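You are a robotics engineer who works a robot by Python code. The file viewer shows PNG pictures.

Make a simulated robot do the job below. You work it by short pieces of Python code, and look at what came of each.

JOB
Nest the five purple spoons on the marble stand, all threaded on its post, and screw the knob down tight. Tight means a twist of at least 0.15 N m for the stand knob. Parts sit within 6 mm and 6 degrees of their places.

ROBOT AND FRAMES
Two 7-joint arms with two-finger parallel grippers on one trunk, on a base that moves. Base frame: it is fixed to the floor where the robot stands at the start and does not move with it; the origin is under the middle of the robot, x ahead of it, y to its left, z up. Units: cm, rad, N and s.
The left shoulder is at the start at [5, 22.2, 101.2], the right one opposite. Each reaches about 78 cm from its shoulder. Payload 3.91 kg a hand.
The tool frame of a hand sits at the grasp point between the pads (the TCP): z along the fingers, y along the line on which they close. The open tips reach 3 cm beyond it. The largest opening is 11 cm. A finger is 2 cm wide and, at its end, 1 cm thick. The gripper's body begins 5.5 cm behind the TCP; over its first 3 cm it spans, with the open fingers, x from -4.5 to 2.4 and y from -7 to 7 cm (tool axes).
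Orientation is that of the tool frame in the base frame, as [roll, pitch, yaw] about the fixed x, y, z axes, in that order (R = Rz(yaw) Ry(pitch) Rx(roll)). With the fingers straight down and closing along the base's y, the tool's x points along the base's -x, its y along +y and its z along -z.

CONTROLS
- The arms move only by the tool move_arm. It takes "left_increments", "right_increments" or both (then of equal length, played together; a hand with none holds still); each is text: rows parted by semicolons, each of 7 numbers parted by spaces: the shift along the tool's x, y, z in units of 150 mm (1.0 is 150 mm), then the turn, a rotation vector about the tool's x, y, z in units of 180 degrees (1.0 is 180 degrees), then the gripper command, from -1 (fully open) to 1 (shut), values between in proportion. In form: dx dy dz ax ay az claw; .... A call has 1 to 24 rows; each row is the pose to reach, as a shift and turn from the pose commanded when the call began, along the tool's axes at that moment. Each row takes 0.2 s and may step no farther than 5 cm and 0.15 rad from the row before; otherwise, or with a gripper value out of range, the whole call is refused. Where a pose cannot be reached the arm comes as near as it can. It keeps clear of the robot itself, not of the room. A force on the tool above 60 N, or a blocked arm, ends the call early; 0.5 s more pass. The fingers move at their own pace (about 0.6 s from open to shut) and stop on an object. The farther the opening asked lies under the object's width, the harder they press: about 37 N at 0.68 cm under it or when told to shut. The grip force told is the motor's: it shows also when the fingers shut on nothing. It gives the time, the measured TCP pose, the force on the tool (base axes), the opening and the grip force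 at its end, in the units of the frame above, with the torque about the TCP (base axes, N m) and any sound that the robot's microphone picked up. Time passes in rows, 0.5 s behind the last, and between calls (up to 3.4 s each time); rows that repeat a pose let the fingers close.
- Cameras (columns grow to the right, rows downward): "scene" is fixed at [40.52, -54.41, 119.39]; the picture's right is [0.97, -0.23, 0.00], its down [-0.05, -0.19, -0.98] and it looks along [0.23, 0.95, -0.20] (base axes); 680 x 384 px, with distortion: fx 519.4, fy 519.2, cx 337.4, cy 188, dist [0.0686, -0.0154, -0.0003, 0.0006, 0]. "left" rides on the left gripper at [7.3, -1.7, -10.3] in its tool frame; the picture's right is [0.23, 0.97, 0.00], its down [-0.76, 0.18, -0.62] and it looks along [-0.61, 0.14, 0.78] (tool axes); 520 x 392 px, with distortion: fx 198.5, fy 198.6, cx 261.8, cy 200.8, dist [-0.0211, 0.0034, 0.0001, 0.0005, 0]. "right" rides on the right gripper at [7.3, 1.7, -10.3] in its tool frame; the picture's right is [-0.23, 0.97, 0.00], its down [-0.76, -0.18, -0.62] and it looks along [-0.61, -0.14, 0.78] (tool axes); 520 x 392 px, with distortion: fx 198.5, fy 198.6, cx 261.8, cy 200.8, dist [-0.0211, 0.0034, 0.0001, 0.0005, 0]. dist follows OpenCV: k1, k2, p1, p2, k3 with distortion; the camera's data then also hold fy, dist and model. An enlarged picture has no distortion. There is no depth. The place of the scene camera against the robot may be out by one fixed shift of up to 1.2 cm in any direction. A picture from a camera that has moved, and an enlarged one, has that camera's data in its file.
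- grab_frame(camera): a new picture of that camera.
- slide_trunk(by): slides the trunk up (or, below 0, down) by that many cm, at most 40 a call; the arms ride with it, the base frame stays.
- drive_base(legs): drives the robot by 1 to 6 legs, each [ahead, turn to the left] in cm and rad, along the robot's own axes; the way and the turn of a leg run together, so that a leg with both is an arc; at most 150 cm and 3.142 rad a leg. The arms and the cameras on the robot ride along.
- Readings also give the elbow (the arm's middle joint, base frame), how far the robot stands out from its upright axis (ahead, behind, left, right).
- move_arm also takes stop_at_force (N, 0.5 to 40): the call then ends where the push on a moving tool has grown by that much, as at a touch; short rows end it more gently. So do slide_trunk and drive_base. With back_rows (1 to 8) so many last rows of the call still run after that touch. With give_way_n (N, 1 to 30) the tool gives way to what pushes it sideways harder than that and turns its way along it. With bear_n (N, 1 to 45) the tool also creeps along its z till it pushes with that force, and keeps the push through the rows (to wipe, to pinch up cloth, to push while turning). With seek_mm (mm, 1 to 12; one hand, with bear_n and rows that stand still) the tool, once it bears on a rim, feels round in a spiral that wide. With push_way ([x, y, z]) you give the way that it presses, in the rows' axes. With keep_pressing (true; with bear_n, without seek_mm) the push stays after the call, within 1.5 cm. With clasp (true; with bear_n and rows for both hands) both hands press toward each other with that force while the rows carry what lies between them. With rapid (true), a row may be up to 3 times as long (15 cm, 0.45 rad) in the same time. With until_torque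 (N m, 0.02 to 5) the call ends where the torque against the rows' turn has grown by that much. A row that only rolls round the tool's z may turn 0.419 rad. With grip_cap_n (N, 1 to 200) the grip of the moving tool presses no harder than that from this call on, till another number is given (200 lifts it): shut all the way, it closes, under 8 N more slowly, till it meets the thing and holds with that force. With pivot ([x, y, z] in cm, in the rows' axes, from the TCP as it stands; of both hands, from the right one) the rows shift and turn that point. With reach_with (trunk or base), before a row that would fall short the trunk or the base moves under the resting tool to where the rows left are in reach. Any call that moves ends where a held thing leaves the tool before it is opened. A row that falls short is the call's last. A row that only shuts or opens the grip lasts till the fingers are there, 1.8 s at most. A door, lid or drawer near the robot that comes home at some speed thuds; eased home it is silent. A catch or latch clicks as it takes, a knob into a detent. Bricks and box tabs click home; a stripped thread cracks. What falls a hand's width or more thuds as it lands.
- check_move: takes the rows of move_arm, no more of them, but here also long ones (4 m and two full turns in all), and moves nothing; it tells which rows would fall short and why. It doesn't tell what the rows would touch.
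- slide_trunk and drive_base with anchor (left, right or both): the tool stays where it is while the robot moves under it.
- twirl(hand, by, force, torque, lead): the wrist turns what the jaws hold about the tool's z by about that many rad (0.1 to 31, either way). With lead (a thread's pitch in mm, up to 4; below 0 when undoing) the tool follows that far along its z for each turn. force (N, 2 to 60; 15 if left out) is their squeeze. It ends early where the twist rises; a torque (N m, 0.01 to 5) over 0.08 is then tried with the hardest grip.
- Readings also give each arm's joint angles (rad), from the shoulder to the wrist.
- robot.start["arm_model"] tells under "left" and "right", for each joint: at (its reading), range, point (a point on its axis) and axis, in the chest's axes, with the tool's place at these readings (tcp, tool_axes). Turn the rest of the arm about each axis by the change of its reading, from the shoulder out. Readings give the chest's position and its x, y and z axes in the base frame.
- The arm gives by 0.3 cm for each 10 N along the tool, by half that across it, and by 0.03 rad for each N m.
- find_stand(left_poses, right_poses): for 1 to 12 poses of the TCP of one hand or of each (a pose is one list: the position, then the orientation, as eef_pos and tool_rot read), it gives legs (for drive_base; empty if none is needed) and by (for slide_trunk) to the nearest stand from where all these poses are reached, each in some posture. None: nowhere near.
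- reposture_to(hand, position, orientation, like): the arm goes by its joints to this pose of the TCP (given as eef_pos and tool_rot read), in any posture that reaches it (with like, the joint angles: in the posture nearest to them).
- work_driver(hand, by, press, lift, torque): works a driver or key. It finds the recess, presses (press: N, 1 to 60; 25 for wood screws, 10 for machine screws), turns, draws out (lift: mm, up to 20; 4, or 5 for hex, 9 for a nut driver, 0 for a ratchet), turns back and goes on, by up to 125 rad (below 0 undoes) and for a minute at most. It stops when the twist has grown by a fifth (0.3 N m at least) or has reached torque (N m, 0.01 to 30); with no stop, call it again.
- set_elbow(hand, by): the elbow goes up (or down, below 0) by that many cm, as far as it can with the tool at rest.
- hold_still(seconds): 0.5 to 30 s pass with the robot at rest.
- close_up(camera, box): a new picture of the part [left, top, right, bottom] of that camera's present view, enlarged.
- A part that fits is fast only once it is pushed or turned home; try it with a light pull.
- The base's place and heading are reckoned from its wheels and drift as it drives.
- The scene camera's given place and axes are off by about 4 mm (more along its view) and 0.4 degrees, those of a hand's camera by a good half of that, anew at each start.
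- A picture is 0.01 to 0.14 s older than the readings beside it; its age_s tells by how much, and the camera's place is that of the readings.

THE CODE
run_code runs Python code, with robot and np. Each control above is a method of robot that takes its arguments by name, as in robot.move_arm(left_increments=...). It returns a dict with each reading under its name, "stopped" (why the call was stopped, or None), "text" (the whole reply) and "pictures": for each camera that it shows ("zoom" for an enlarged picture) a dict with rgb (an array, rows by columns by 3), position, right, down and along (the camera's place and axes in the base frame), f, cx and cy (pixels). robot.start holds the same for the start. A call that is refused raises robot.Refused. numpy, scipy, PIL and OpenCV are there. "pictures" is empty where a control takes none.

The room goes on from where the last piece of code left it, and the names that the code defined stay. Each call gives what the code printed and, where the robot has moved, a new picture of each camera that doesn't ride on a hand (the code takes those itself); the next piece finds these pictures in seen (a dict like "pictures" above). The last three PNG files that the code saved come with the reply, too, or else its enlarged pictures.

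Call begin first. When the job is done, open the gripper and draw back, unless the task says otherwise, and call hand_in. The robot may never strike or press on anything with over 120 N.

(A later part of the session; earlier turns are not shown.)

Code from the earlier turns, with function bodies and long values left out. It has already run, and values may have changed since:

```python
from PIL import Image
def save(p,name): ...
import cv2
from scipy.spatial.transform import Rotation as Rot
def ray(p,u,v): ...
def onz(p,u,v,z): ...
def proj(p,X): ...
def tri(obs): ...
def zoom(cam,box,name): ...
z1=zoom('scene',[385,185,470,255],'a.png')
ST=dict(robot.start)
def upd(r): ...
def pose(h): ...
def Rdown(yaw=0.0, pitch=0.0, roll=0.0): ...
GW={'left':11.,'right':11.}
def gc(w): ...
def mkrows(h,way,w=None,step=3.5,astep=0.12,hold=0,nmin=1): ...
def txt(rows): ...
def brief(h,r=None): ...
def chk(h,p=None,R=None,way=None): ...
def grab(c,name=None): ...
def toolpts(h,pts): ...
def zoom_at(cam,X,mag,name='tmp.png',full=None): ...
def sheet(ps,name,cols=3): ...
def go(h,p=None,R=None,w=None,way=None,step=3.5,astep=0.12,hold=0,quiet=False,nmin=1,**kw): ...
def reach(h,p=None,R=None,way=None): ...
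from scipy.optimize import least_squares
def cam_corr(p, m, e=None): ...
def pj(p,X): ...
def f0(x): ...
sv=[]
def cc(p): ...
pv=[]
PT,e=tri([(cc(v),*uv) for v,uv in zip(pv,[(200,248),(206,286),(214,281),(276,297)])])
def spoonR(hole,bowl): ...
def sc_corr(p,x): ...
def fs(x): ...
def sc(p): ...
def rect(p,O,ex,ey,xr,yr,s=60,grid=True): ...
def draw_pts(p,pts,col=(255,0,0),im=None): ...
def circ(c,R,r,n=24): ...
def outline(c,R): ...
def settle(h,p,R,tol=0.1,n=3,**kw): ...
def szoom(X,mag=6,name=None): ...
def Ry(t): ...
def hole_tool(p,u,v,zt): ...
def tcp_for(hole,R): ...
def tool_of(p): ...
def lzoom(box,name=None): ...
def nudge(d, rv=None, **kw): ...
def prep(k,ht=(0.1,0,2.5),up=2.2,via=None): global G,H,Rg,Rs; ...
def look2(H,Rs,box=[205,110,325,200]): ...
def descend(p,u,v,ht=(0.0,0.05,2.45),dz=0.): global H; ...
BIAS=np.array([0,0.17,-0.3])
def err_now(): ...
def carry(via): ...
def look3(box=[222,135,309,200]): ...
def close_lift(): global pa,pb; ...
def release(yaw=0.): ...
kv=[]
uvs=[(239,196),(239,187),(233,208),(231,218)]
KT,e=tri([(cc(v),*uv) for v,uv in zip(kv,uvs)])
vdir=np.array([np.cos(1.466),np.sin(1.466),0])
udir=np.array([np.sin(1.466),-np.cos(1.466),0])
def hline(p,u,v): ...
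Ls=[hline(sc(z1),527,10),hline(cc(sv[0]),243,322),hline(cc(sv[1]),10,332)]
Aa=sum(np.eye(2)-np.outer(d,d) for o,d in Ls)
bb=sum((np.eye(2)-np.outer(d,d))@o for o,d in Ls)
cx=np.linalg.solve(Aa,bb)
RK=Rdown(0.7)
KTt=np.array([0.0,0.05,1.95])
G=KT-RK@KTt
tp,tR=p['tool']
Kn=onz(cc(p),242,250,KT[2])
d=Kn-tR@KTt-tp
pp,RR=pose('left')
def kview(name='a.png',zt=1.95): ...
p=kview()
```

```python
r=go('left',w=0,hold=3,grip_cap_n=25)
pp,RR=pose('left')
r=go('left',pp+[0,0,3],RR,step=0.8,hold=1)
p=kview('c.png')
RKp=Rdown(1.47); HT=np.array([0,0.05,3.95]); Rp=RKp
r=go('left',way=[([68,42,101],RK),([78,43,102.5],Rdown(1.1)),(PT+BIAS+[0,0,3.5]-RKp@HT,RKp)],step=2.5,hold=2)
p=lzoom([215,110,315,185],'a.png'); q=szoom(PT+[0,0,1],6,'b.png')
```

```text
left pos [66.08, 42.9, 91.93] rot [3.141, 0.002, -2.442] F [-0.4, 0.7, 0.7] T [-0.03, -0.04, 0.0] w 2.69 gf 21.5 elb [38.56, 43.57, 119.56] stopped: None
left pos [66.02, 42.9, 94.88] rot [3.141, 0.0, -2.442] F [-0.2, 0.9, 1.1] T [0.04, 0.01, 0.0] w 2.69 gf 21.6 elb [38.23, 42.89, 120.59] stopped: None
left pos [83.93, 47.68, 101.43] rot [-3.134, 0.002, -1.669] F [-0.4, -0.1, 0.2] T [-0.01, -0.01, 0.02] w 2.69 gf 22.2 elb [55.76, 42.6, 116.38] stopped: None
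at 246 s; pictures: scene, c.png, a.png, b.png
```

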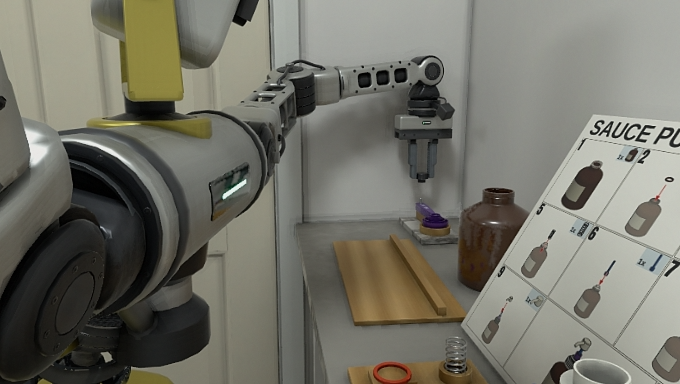

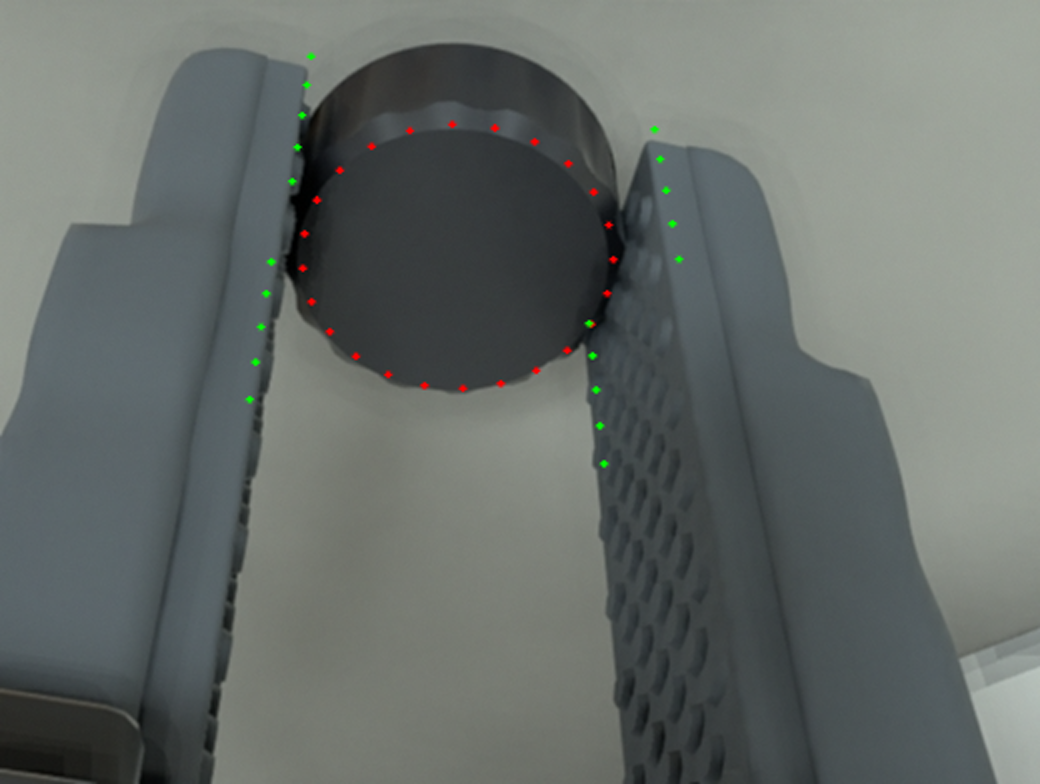

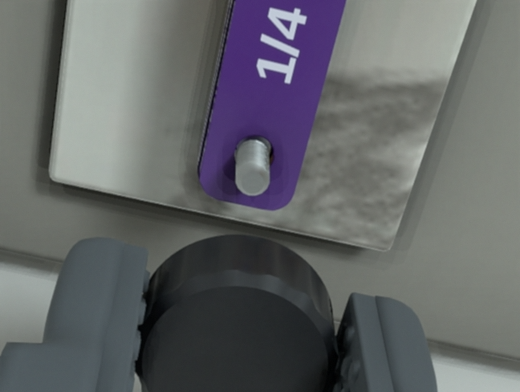

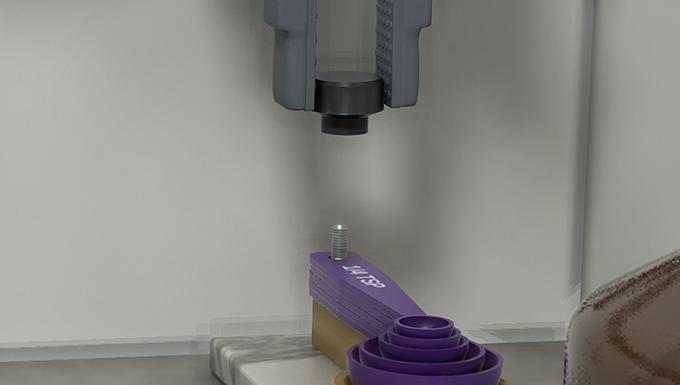

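```python
def knob_err(p,uv_post,q,s_post,s_hub):
    tp,tR=p['tool']; hub=tp+tR@HT; c=cc(p); s=sc(q)
    def f(X): return np.r_[pj(c,X)[0]-uv_post,2*((pj(s,X)[0]-pj(s,hub)[0])-(np.array(s_post)-s_hub))]
    o=least_squares(f,PT); print('post',o.x,'res',o.fun); return hub-o.x,Rot.from_matrix(tR@Rp.T).as_rotvec()
e,rv=knob_err(p,(253,182),q,(340,225),(344.5,130.5)); print(e,rv)
r=nudge([-e[0],-e[1],2.3-e[2]],-rv,step=0.5,hold=3)
p=lzoom([215,125,302,190],'a.png'); q=szoom(PT+[0,0,1],6,'b.png')
```

```text
post [83.676 47.316 94.104] res [0.463 0.32  0.568 0.154]
[0.212 0.331 3.438] [ 0.001 -0.007  0.004]
left pos [83.85, 47.35, 100.23] rot [3.139, -0.005, -1.676] F [0.6, 0.5, 0.2] T [0.02, 0.0, 0.02] w 2.69 gf 21.9 elb [55.27, 42.82, 116.07] stopped: None
at 247 s; pictures: scene, a.png, b.png
```

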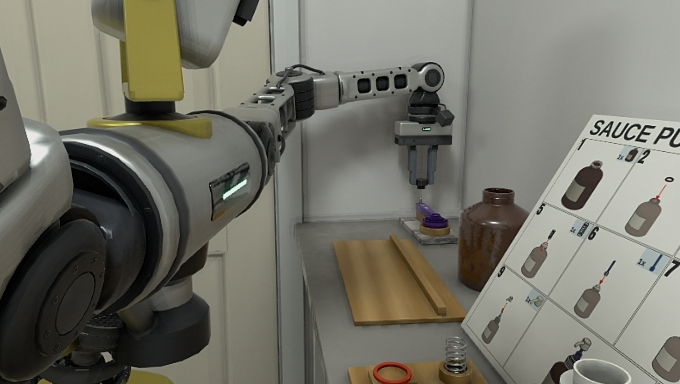

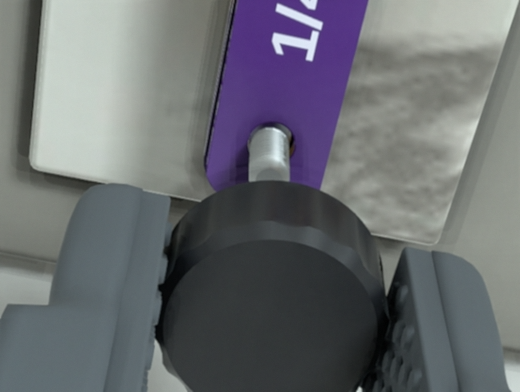

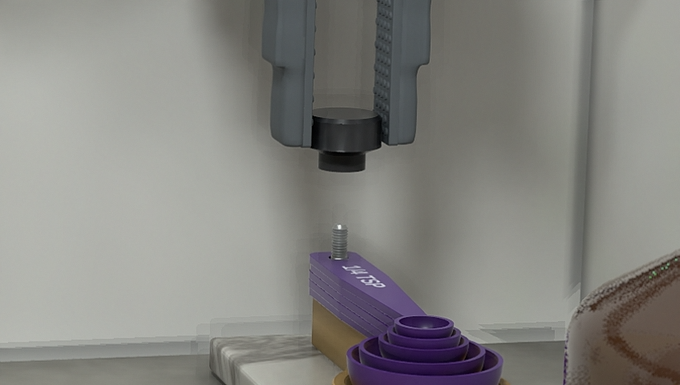

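```python
e,rv=knob_err(p,(268,177),q,(340,225),(342,166.5)); print(e,rv)
p_ref=p
r=nudge([-e[0],-e[1],0.3-e[2]],-rv,step=0.4,hold=3,stop_at_force=3)
p=lzoom([215,125,315,200],'a.png'); q=szoom(PT+[0,0,1],6,'b.png'); tp,tR=p['tool']; print(tp+tR@HT-PT, Rot.from_matrix(tR@Rp.T).as_rotvec())
Image.fromarray(cv2.resize(q['rgb'][130:290,250:430],None,fx=4,fy=4,interpolation=cv2.INTER_CUBIC)).save('c.png')
```

```text
post [83.723 47.316 94.075] res [1.309 0.903 1.915 0.56 ]
[-0.035 -0.048  2.198] [-0.005  0.006 -0.006]
left pos [83.76, 47.37, 98.3] rot [3.138, 0.004, -1.669] F [-0.3, -0.6, 0.1] T [0.0, -0.03, 0.0] w 2.69 gf 21.6 elb [55.23, 43.27, 114.92] stopped: None
[-0.131  0.181  0.047] [0.005 0.004 0.003]
at 249 s; pictures: scene, a.png, b.png, c.png
```

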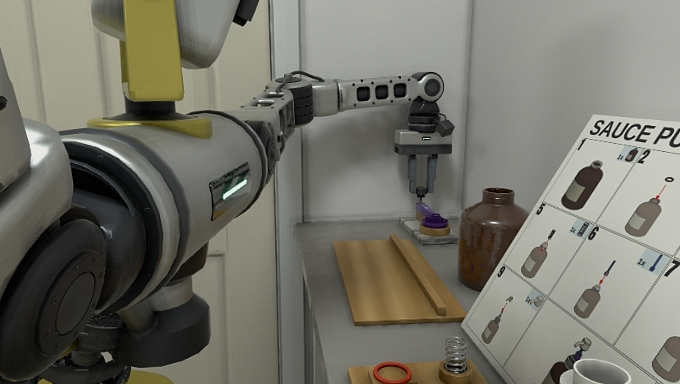

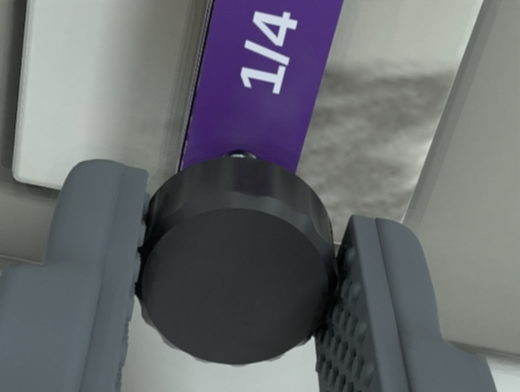

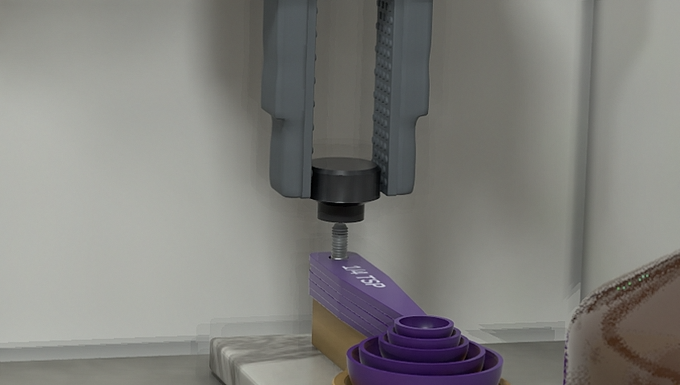

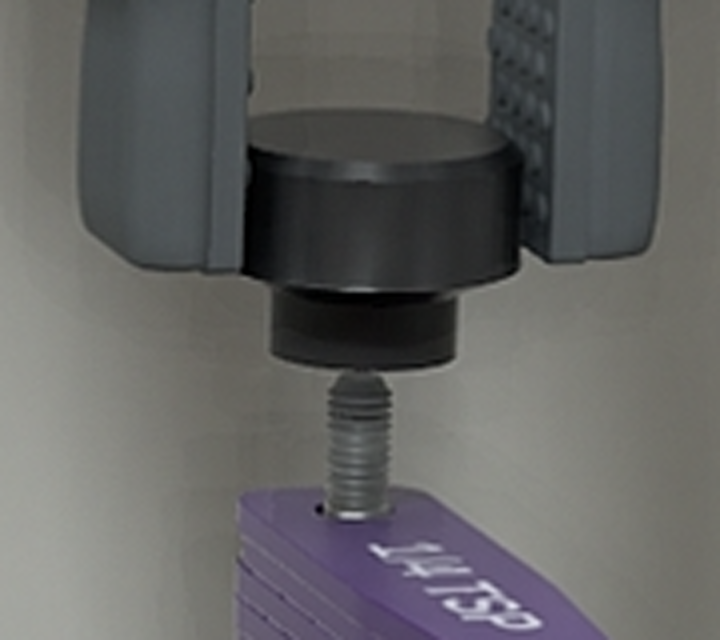

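```python
post_ref=np.array([83.723,47.316,94.075]); zB=89.15
Bref=onz(cc(p_ref),30,166,zB); vB=Bref-post_ref
tp,tR=p['tool']; hub=tp+tR@HT
def f(X): return np.r_[pj(cc(p),X+vB)[0]-(14,176),2*((pj(sc(q),X)[0]-pj(sc(q),hub)[0])-(np.array([340,225.])-(341,217.3)))]
o=least_squares(f,PT); e=hub-o.x; print(e,o.fun)
```

```text
[0.035 0.032 0.28 ] [0.477 0.24  0.498 0.042]
at 249 s; pictures: none, as the robot has not moved
```

```python
def kscene(name='c.png'):
    q=szoom(PT+[0,0,1],6,None)
    Image.fromarray(cv2.resize(q['rgb'][140:320,240:440],None,fx=4,fy=4,interpolation=cv2.INTER_CUBIC)).save(name); return q
r=nudge([-0.02,-0.02,-0.8],step=0.07,hold=2,stop_at_force=3)
q=kscene()
```

```text
left pos [83.79, 47.36, 97.53] rot [3.138, 0.004, -1.669] F [-0.8, -0.5, 0.5] T [0.01, 0.01, -0.03] w 2.69 gf 21.7 elb [55.57, 43.4, 114.11] stopped: None
at 252 s; pictures: scene, c.png
```

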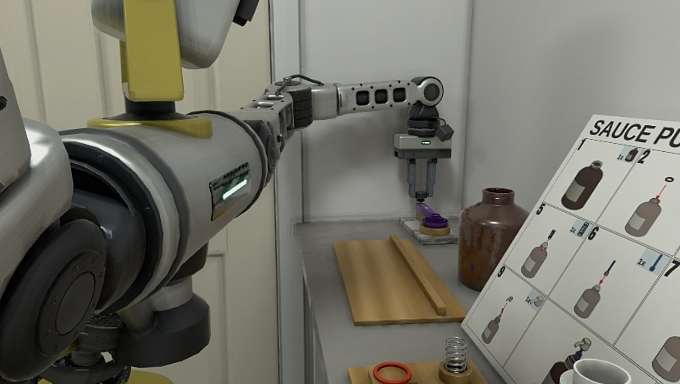

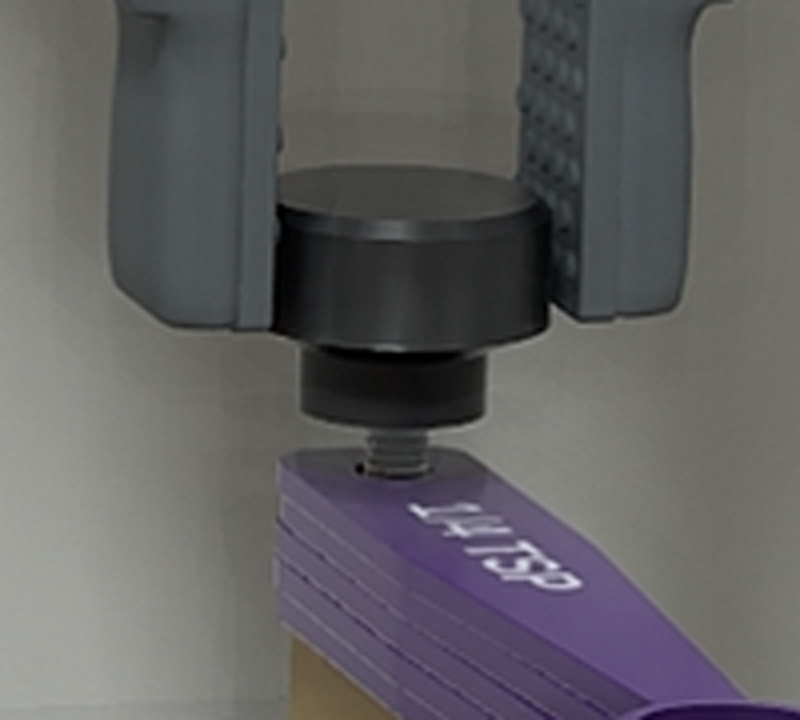

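```python
r=nudge([0.02,0,-0.5],step=0.05,hold=2,stop_at_force=3)
q=kscene()
```

```text
left pos [83.74, 47.31, 97.28] rot [3.14, 0.004, -1.669] F [-2.0, 0.7, -0.5] T [0.0, -0.06, 0.0] w 2.69 gf 21.7 elb [55.28, 43.3, 114.11] stopped: stopped in row 11 (left hand): the force on the tool changed by as much as was asked; the commanded pose now lies on the row's line, as far along as the tool got
  >> ["stopped in row 11 (left hand): the force on the tool changed by as much as was asked; the commanded pose now lies on the row's line, as far along as the tool got"]
at 255 s; pictures: scene, c.png
```

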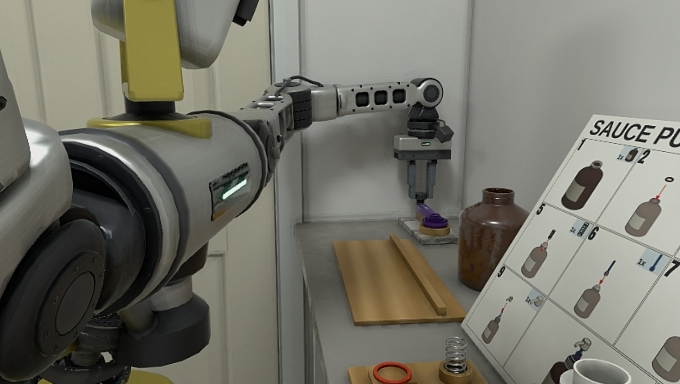

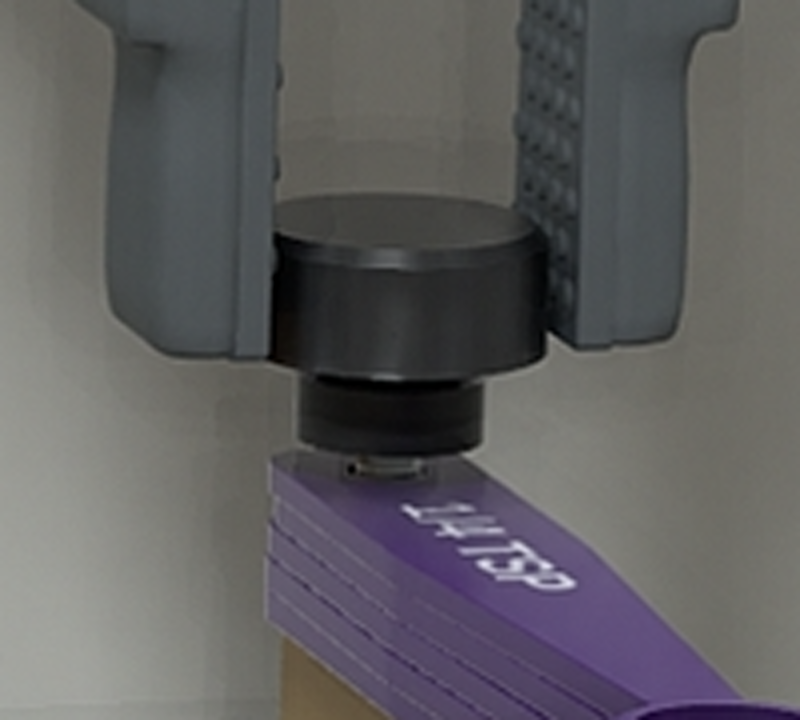

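```python
def yaw_now(): 
    R=pose('left')[1]; return float(np.arctan2(-R[1,0],-R[0,0]))
def roll_rows(d,w,astep=0.15,lead=0.,hold=1):
    n=max(1,int(np.ceil(abs(d)/astep)))
    rows=[[0,0,lead*d*i/n/(2*np.pi)/15,0,0,d*i/n/np.pi,gc(w)] for i in range(1,n+1)]
    return txt(rows+[rows[-1]]*hold)
def call(rows,**kw):
    r=upd(robot.move_arm(left_increments=rows,**kw))
    extra=[l for l in r['text'].split('\n') if l.strip() and not any(l.startswith(k) for k in('clock','left_','right_','trunk travel','robot x','stands out','chest','left joints allow','right joints allow'))]
    print('yaw %.2f'%yaw_now(),'pos',ST['left_eef_pos'],'F',ST['left_wrist_force'],'T',ST['left_torque'],'w',ST['left_grip_width'],'elb',ST['left_elbow'],extra)
    return r
r=call(roll_rows(0.85,0,0.1,hold=2),bear_n=5,until_torque=0.1)
q=kscene(); szoom(PT+[0,-5,-2.5],6,'b.png')
```

```text
yaw 0.63 pos [83.73, 47.29, 97.25] F [-0.5, 0.5, 4.5] T [-0.03, 0.02, 0.02] w 2.69 elb [55.18, 43.5, 113.12] []
at 257 s; pictures: scene, c.png, b.png
```

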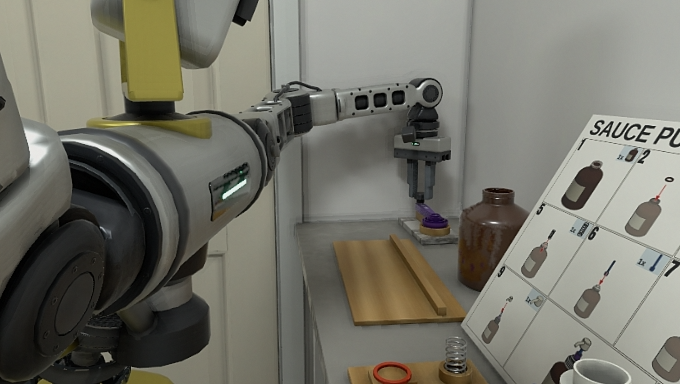

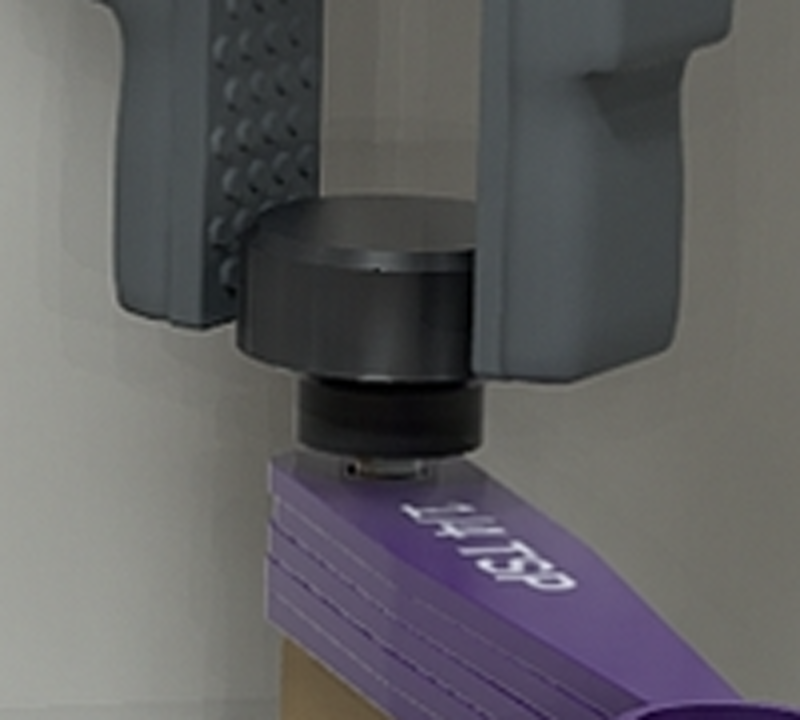

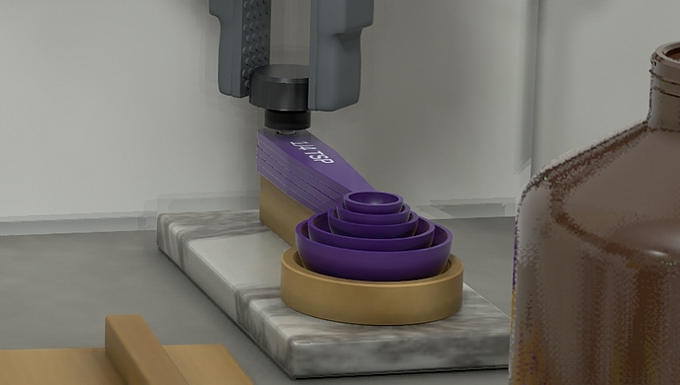

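```python
KC=np.array([83.74,47.30,97.27]); TOT=0.85
def regrip(yaw_to=2.1,cap=25):
    call(txt([[0,0,0,0,0,0,gc(3.8)]]*2))
    pp,RR=pose('left'); d=KC-pp; d[np.abs(d)<0.1]=0
    GW['left']=3.8
    r=go('left',pp+d*0.8,Rdown(yaw_to),astep=0.14,hold=1,quiet=True,stop_at_force=6)
    if r['stopped']: return r
    GW['left']=0
    return call(txt([[0,0,0,0,0,0,1]]*3),grip_cap_n=cap)
def stroke(d=1.45,astep=0.12,bear=5,tq=0.1):
    global TOT
    y0=yaw_now(); r=call(roll_rows(d,0,astep,hold=2),bear_n=bear,until_torque=tq); dy=y0-yaw_now(); TOT+=dy; KC[2]-=0.1*dy/2/np.pi
    return r
for i in range(2):
    r=regrip()
    if r['stopped']: break
    r=stroke()
    if r['stopped']: break
print(TOT); q=kscene(); szoom(PT+[0,-5,-2.5],6,'b.png')
```

```text
yaw 0.63 pos [83.74, 47.29, 97.25] F [0.2, 0.3, -0.1] T [-0.01, 0.0, 0.01] w 3.79 elb [55.18, 43.5, 113.12] []
yaw 2.10 pos [83.67, 47.24, 96.86] F [-0.4, 0.1, 0.5] T [-0.02, 0.01, 0.03] w 2.71 elb [55.31, 43.31, 113.65] []
yaw 0.65 pos [83.68, 47.3, 96.8] F [-3.5, -0.8, 5.3] T [-0.05, 0.05, 0.05] w 2.71 elb [55.46, 43.44, 112.17] []
yaw 0.65 pos [83.73, 47.33, 96.77] F [0.2, -0.2, 0.2] T [-0.01, 0.03, 0.01] w 3.82 elb [55.17, 43.5, 112.67] []
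yaw 2.10 pos [83.84, 47.3, 97.11] F [-1.4, 0.1, 0.9] T [0.01, 0.0, 0.03] w 2.73 elb [55.31, 43.15, 113.58] []
yaw 0.65 pos [83.66, 47.24, 97.04] F [-1.9, 1.6, 5.2] T [-0.05, 0.03, 0.03] w 2.73 elb [55.7, 43.49, 112.53] []
3.754000000000001
at 274 s; pictures: scene, c.png, b.png
```

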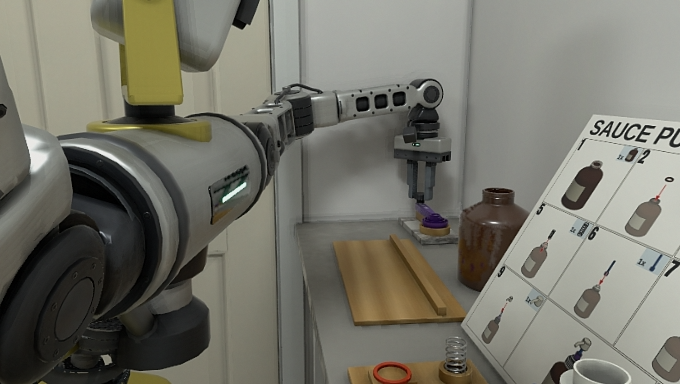

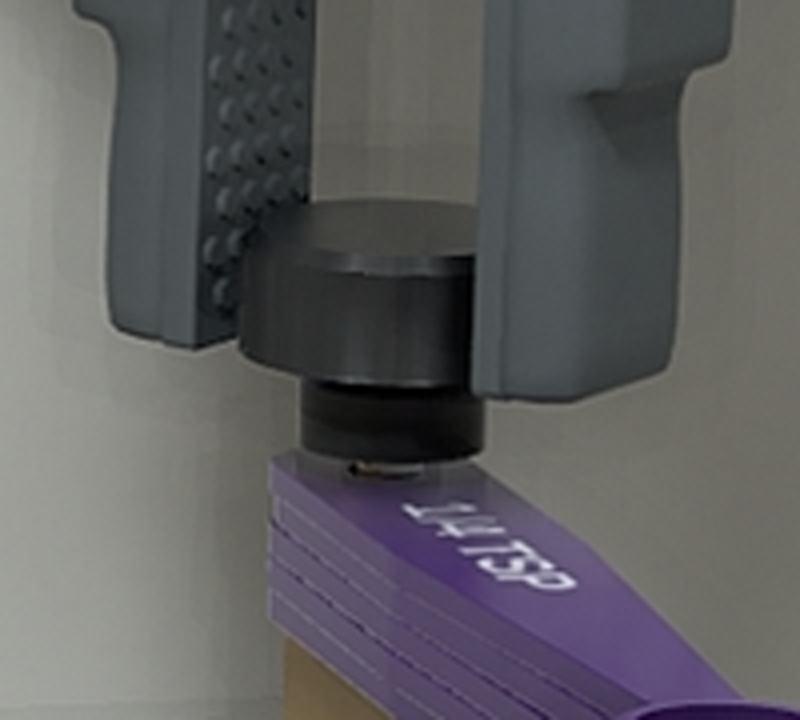

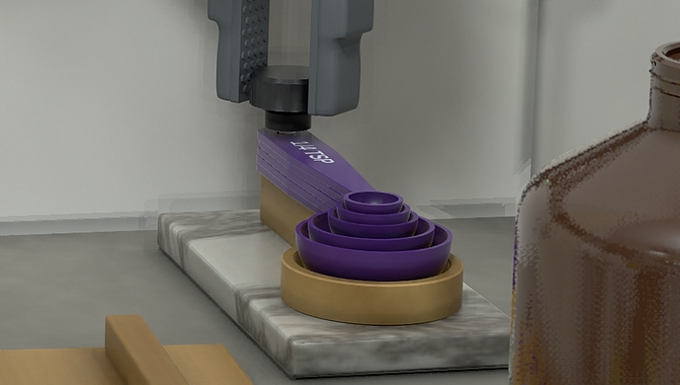

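```python
for i in range(7):
    r=regrip()
    if r['stopped']: break
    r=stroke(tq=0.09)
    if r['stopped']: break
print(TOT); q=kscene(); szoom(PT+[0,-5,-2.5],6,'b.png')
```

```text
yaw 0.65 pos [83.65, 47.25, 97.04] F [0.6, 0.5, 0.5] T [-0.01, 0.0, 0.0] w 3.81 elb [55.24, 43.73, 112.5] []
yaw 2.11 pos [83.86, 47.32, 97.03] F [0.8, 0.6, 0.9] T [-0.04, 0.07, 0.0] w 2.68 elb [55.36, 43.47, 112.42] []
yaw 0.65 pos [83.85, 47.24, 96.83] F [0.3, 2.2, 4.7] T [-0.03, 0.06, -0.02] w 2.67 elb [55.35, 43.77, 111.9] []
yaw 0.65 pos [83.86, 47.24, 96.84] F [-0.2, 0.5, -1.2] T [0.0, 0.01, 0.04] w 3.76 elb [55.46, 43.97, 111.71] []
yaw 2.10 pos [83.6, 47.44, 96.97] F [-0.1, -0.8, 0.5] T [0.02, -0.09, 0.06] w 2.67 elb [55.33, 43.83, 111.94] []
yaw 0.65 pos [83.76, 47.31, 96.87] F [-0.7, 3.1, 4.8] T [0.12, -0.09, 0.05] w 2.66 elb [55.47, 43.65, 111.19] []
yaw 0.65 pos [83.76, 47.3, 96.88] F [-0.3, 0.3, -0.4] T [0.02, -0.04, 0.03] w 3.76 elb [55.34, 43.92, 111.36] []
yaw 2.10 pos [83.58, 47.29, 96.88] F [-0.2, -0.5, -1.1] T [0.0, -0.02, 0.02] w 2.71 elb [55.24, 43.43, 111.4] []
yaw 0.65 pos [83.56, 47.29, 96.83] F [1.5, 1.1, 3.7] T [-0.02, 0.04, 0.03] w 2.71 elb [55.33, 43.63, 111.04] []
yaw 0.65 pos [83.57, 47.28, 96.84] F [-0.5, 0.3, -0.7] T [-0.01, 0.01, 0.02] w 3.82 elb [55.46, 43.75, 111.04] []
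yaw 2.10 pos [83.68, 47.23, 96.64] F [-0.4, 0.7, -1.0] T [-0.02, -0.02, 0.03] w 2.72 elb [55.55, 43.82, 111.2] []
yaw 0.64 pos [83.65, 47.33, 96.67] F [-2.0, 1.6, 4.5] T [-0.04, 0.01, 0.0] w 2.72 elb [55.42, 43.8, 111.03] []
yaw 0.64 pos [83.64, 47.33, 96.67] F [0.6, 1.5, -0.9] T [-0.03, -0.02, -0.01] w 3.81 elb [55.52, 43.9, 110.69] []
yaw 2.10 pos [83.75, 47.32, 96.64] F [-0.7, -0.7, -0.1] T [-0.02, -0.03, -0.02] w 2.72 elb [55.12, 43.44, 111.56] []
yaw 0.66 pos [83.7, 47.31, 96.59] F [1.6, 0.8, 5.0] T [0.0, 0.04, 0.0] w 2.72 elb [55.17, 43.82, 110.42] []
yaw 0.66 pos [83.72, 47.31, 96.59] F [-0.2, 1.4, 0.1] T [0.01, 0.01, -0.04] w 3.79 elb [55.56, 43.74, 110.66] []
yaw 2.10 pos [83.74, 47.29, 96.66] F [-0.4, 0.0, -0.4] T [-0.01, -0.03, 0.0] w 2.67 elb [55.29, 43.75, 111.25] []
yaw 0.65 pos [83.58, 47.25, 96.57] F [0.7, 0.2, 4.6] T [0.2, 0.04, -0.01] w 2.67 elb [55.37, 43.85, 110.76] []
yaw 0.65 pos [83.58, 47.24, 96.58] F [0.4, -0.2, -0.8] T [-0.02, 0.0, -0.01] w 3.75 elb [55.45, 43.84, 110.85] []
yaw 2.10 pos [83.67, 47.36, 96.9] F [-0.6, -0.4, 0.1] T [0.03, 0.0, -0.04] w 2.72 elb [55.19, 43.57, 111.82] []
yaw 0.65 pos [83.62, 47.43, 96.85] F [-2.8, 0.7, 3.7] T [-0.04, 0.03, -0.01] w 2.69 elb [55.19, 43.57, 111.82] []
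13.898
at 334 s; pictures: scene, c.png, b.png
```

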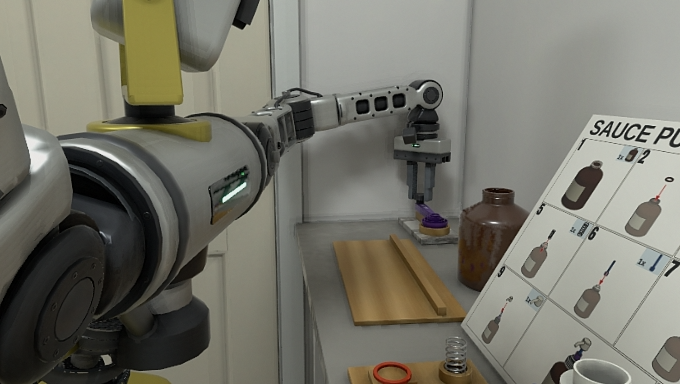

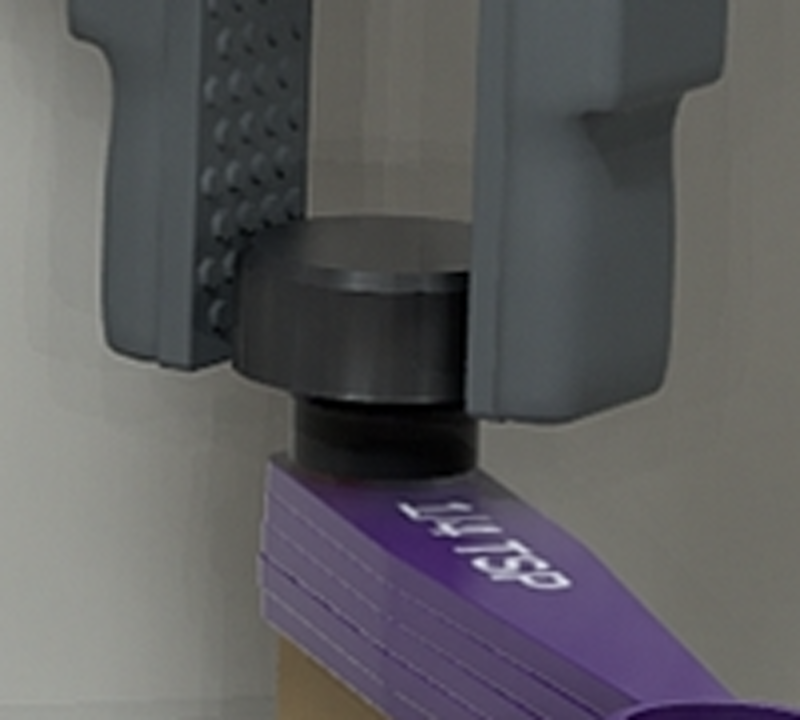

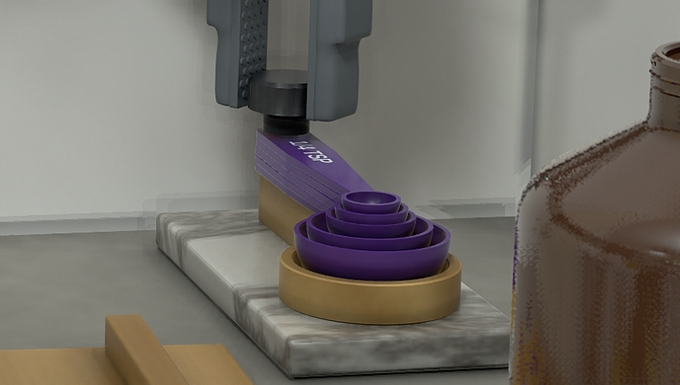

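```python
KC[:2]=[83.68,47.31]
for i in range(3):
    r=regrip(cap=32)
    if r['stopped']: break
    r=stroke(astep=0.07,bear=10,tq=0.09)
    if r['stopped']: break
print(TOT); q=kscene(); szoom(PT+[0,-5,-2.5],6,'b.png')
```

```text
yaw 0.65 pos [83.61, 47.44, 96.85] F [-0.1, -0.5, 0.0] T [-0.01, -0.02, 0.0] w 3.79 elb [55.46, 43.46, 111.03] []
yaw 2.10 pos [83.81, 47.25, 96.68] F [-0.9, 0.2, -0.6] T [-0.05, 0.01, -0.01] w 2.68 elb [55.36, 43.63, 111.08] []
yaw 0.66 pos [83.7, 47.32, 96.57] F [-2.1, 1.1, 10.7] T [0.06, 0.1, 0.04] w 2.72 elb [55.23, 43.65, 110.16] []
yaw 0.65 pos [83.69, 47.33, 96.59] F [-0.7, 0.6, 0.7] T [0.01, 0.02, -0.02] w 3.82 elb [55.46, 43.93, 109.92] []
yaw 2.10 pos [83.67, 47.29, 96.37] F [-0.2, 0.3, 0.1] T [0.02, -0.01, 0.0] w 2.69 elb [55.5, 43.55, 111.89] []
yaw 0.65 pos [83.66, 47.27, 96.23] F [-1.1, 0.5, 10.3] T [0.06, 0.08, -0.01] w 2.68 elb [55.63, 43.69, 110.0] []
yaw 0.65 pos [83.71, 47.31, 96.25] F [-0.3, -0.4, 0.8] T [0.0, -0.03, -0.01] w 3.79 elb [55.66, 43.86, 110.66] []
yaw 2.10 pos [83.81, 47.2, 96.32] F [-0.7, -1.0, 0.1] T [0.04, 0.04, -0.02] w 2.63 elb [55.59, 43.51, 111.5] []
yaw 0.65 pos [83.58, 47.32, 96.32] F [-3.7, 0.8, 10.4] T [0.12, 0.03, -0.02] w 2.63 elb [55.36, 43.73, 110.83] []
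18.235999999999997
at 365 s; pictures: scene, c.png, b.png
```

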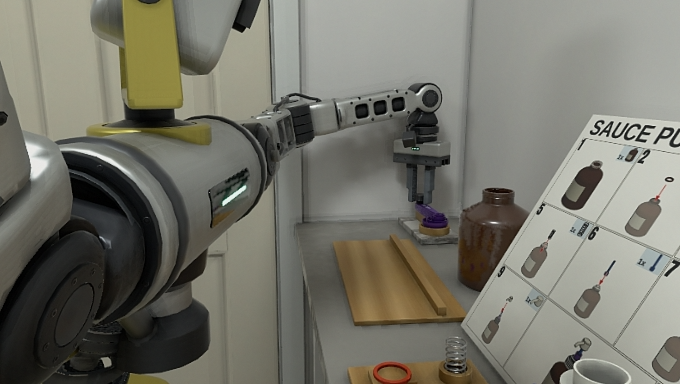

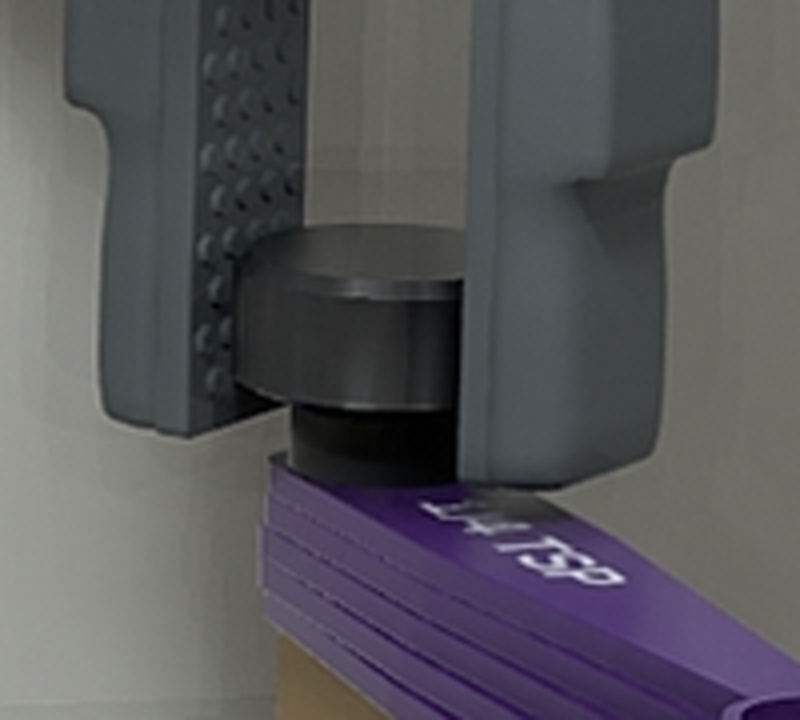

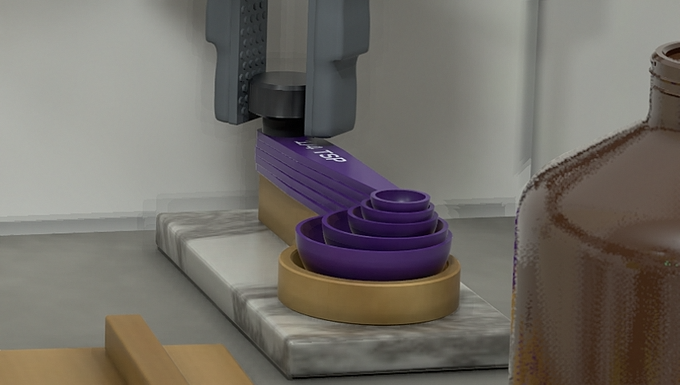

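```python
call(txt([[0,0,0,0,0,0,gc(4.0)]]*2)); GW['left']=4.0
pp,RR=pose('left')
r=go('left',way=[(pp+[0,0,3.5],RR),([83.3,43,102],Rdown(1.47))],step=1.2,hold=3)
p=lzoom([150,20,370,186],'a.png'); szoom(PT+[0,-5,-2.5],6,'b.png'); kscene()
```

```text
yaw 0.65 pos [83.61, 47.34, 96.34] F [-0.6, 0.0, -0.1] T [-0.02, 0.0, 0.01] w 4.03 elb [55.35, 43.79, 110.68] []
left pos [83.49, 42.77, 101.35] rot [3.136, -0.002, -1.676] F [0.3, 0.7, 0.1] T [-0.03, 0.01, -0.05] w 4.03 gf 0.1 elb [55.15, 43.28, 114.63] stopped: None
at 369 s; pictures: scene, a.png, b.png, c.png
```

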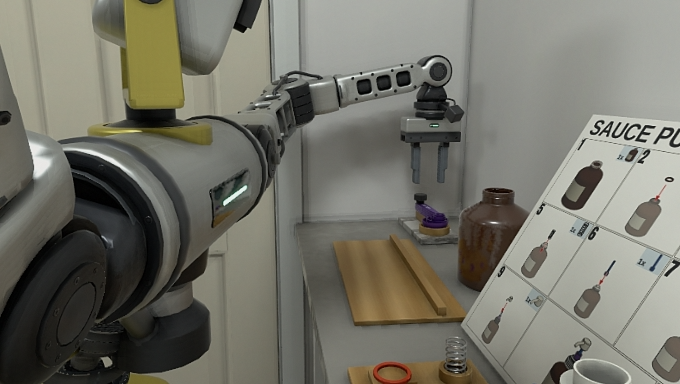

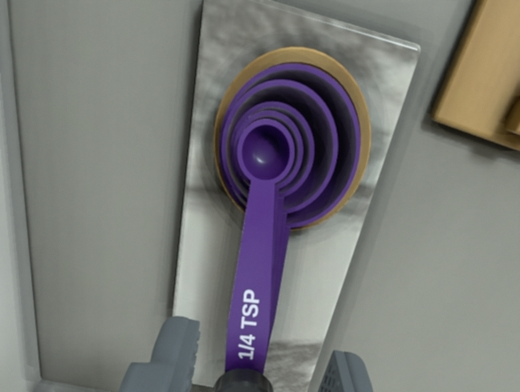

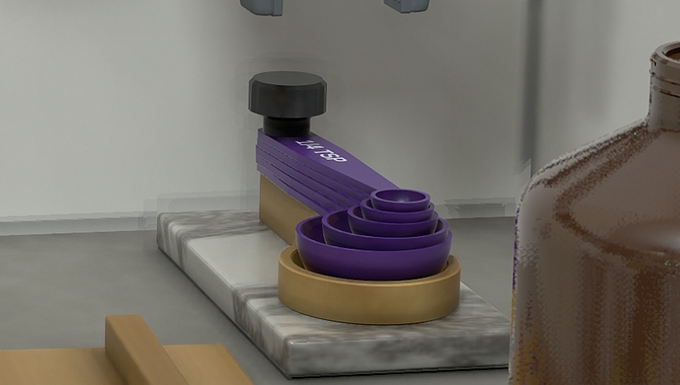

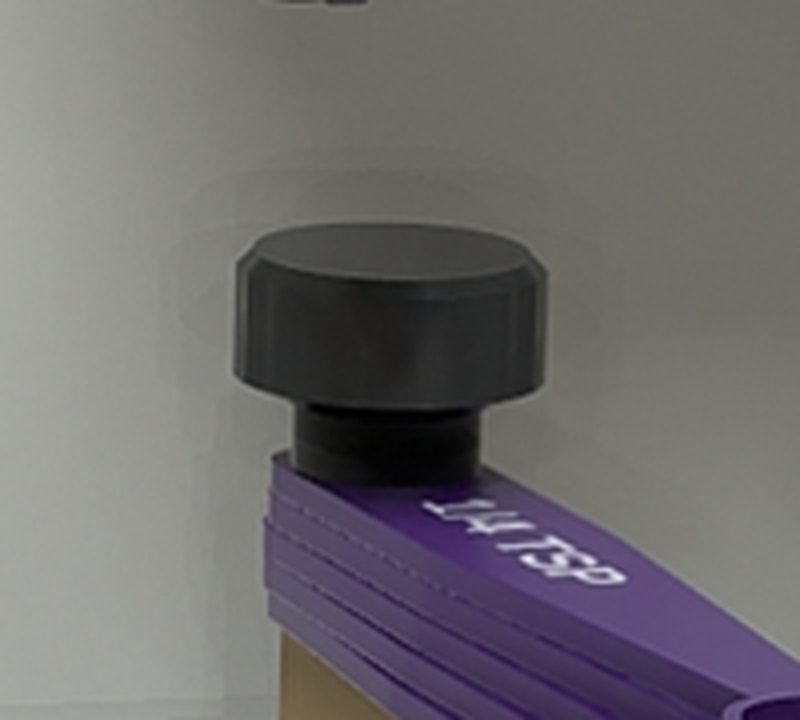

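```python
c=cc(p)
for a,b in [((204,2),(172,315)),((419,50),(317,385))]:
    a=onz(c,*a,89.15); b=onz(c,*b,89.15); print(a,b,np.arctan2(*(b-a)[1::-1]))
p2=lzoom([170,60,350,230]); 
print(onz(c,265,152,93.0))
Rst2=Rdown(1.478); O=np.array([83.66,47.3,93.0])
ims=[rect(cc(p2),O+[0,0,dz],Rst2[:,0],Rst2[:,1],(-2,13),(-3,3),60) for dz in (2.0,0.0)]+[rect(cc(p),O+[0,0,-2.55],Rst2[:,0],Rst2[:,1],(-2,13),(-3.5,3.5),60)]
Image.fromarray(np.vstack(ims)).save('a.png')
```

```text
[86.487 34.143 89.15 ] [87.562 46.129 89.15 ] 1.4813752946371188
[78.549 34.432 89.15 ] [79.368 49.42  89.15 ] 1.516204121084422
[83.89  37.891 93.   ]
at 369 s; pictures: a.png
```

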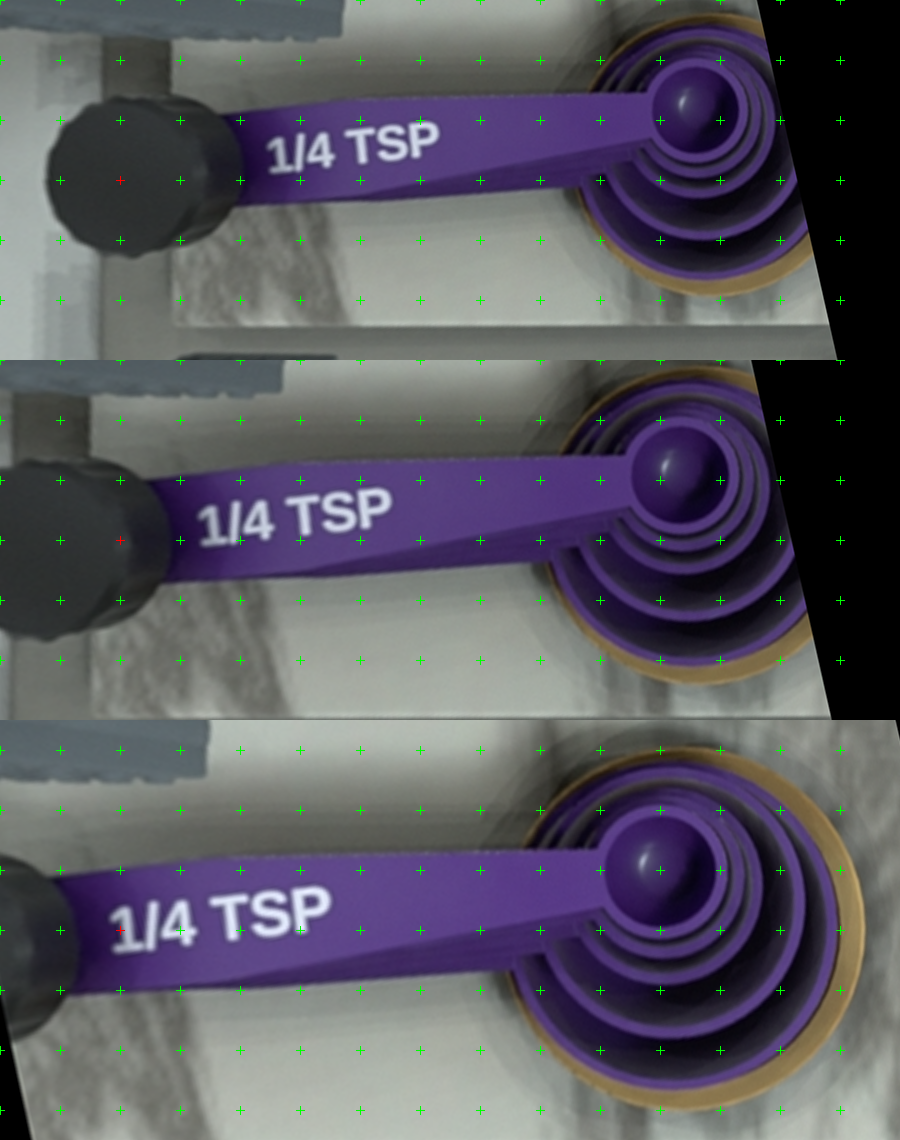

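```python
Rc=Rdown(1.476); PO=np.array([83.73,47.27,0.])
Gc=PO+Rc[:,0]*2.65; Gc[2]=94.35
r=go('left',Gc+[0,0,4.2],Rc,w=4.0,step=1.2,hold=2,quiet=True)
r=go('left',Gc+[0,0,2.0],Rc,step=0.5,hold=2,stop_at_force=3,quiet=True)
r=go('left',Gc,Rc,step=0.3,hold=3,stop_at_force=3)
p=lzoom([150,60,370,226]); tp,tR=p['tool']
Image.fromarray(draw_pts(cc(p),tp+np.array([[x,0.05,1.5] for x in np.arange(-2,8.1,1)])@tR.T)).save('a.png'); szoom(PT+[0,-5,-2.5],6,'b.png'); print(tp,Gc)
```

```text
left pos [83.55, 44.68, 94.22] rot [3.139, -0.002, -1.67] F [-1.2, 0.4, -0.4] T [-0.01, 0.0, 0.0] w 4.03 gf 0.1 elb [54.92, 43.64, 111.97] stopped: None
[83.472 44.592 94.203] [83.479 44.632 94.35 ]
at 374 s; pictures: scene, a.png, b.png
```

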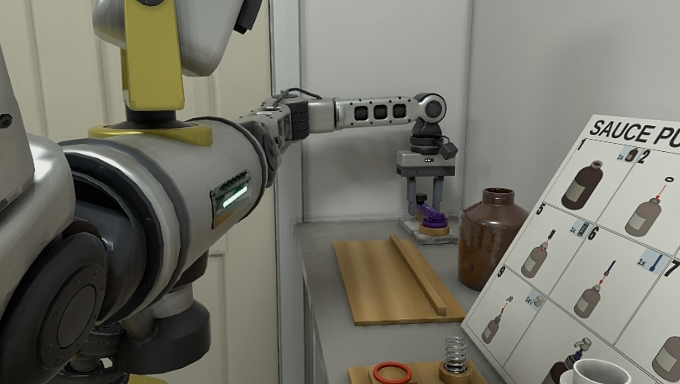

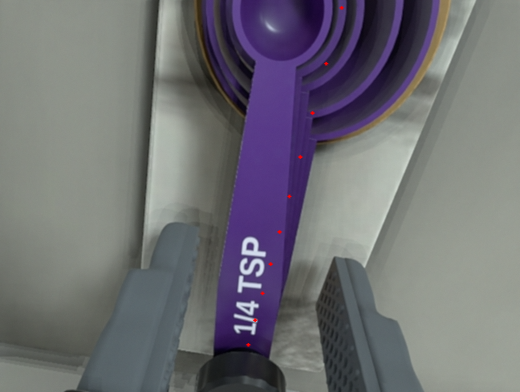

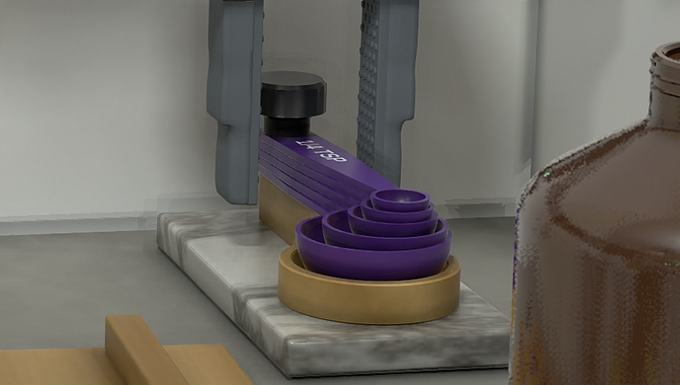

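```python
r=go('left',w=0,hold=4,grip_cap_n=7)
p=lzoom([150,20,370,186]); tp,tR=p['tool']
Image.fromarray(draw_pts(cc(p),tp+np.array([[x,0.05,1.5] for x in np.arange(-2,8.1,1)])@tR.T)).save('a.png'); szoom(PT+[0,-5,-2.5],6,'b.png')
```

```text
left pos [83.43, 44.72, 94.31] rot [-3.136, -0.001, -1.668] F [0.3, -0.7, -0.7] T [-0.02, -0.01, 0.03] w 1.78 gf 8.4 elb [54.58, 43.83, 112.24] stopped: None
at 377 s; pictures: scene, a.png, b.png
```

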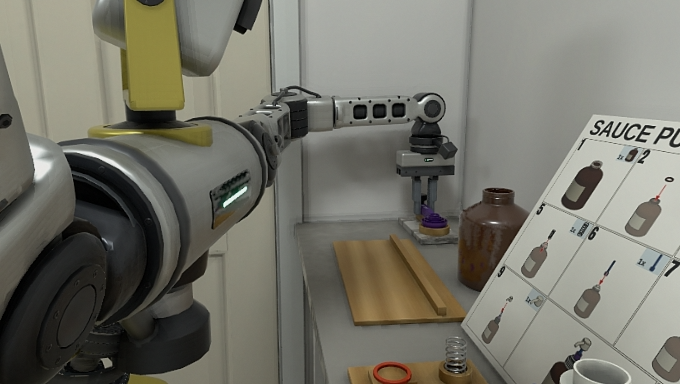

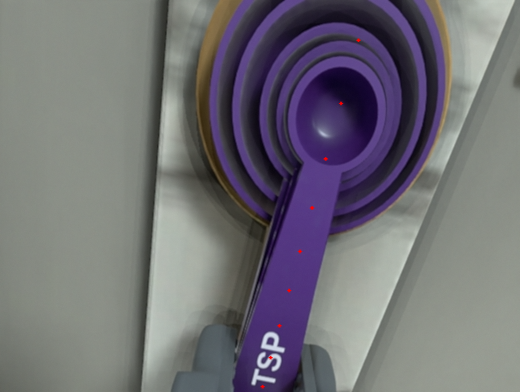

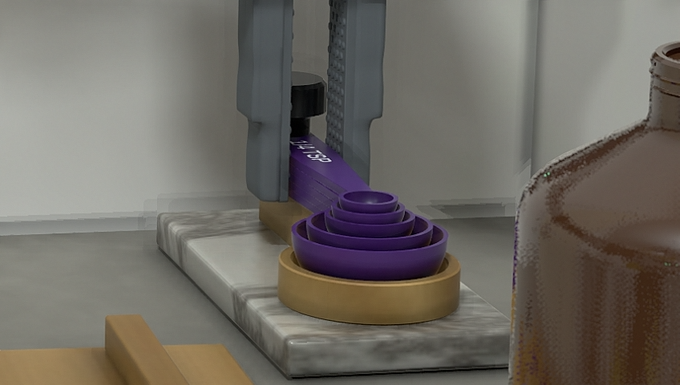

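```python
pp,RR=pose('left')
r=go('left',pp+[0.035,0,0],Rot.from_euler('z',0.012).as_matrix()@RR,hold=2,quiet=True)
r=go('left',w=4.0,hold=3,quiet=True)
pp,RR=pose('left')
r=go('left',pp+[0,0,4.8],RR,step=1.0,hold=1,quiet=True)
szoom(PT+[0,-5,-2.5],6,'b.png')
r=go('left',[83.7,47.27,99.2],Rdown(2.1),step=1.0,hold=3)
p=kview('a.png',zt=4.1)
```

```text
left pos [83.5, 47.19, 99.04] rot [3.138, -0.002, -1.036] F [0.1, -0.4, 0.4] T [0.0, 0.0, -0.01] w 3.97 gf 0.0 elb [55.17, 43.03, 115.42] stopped: None
at 382 s; pictures: scene, b.png, a.png
```

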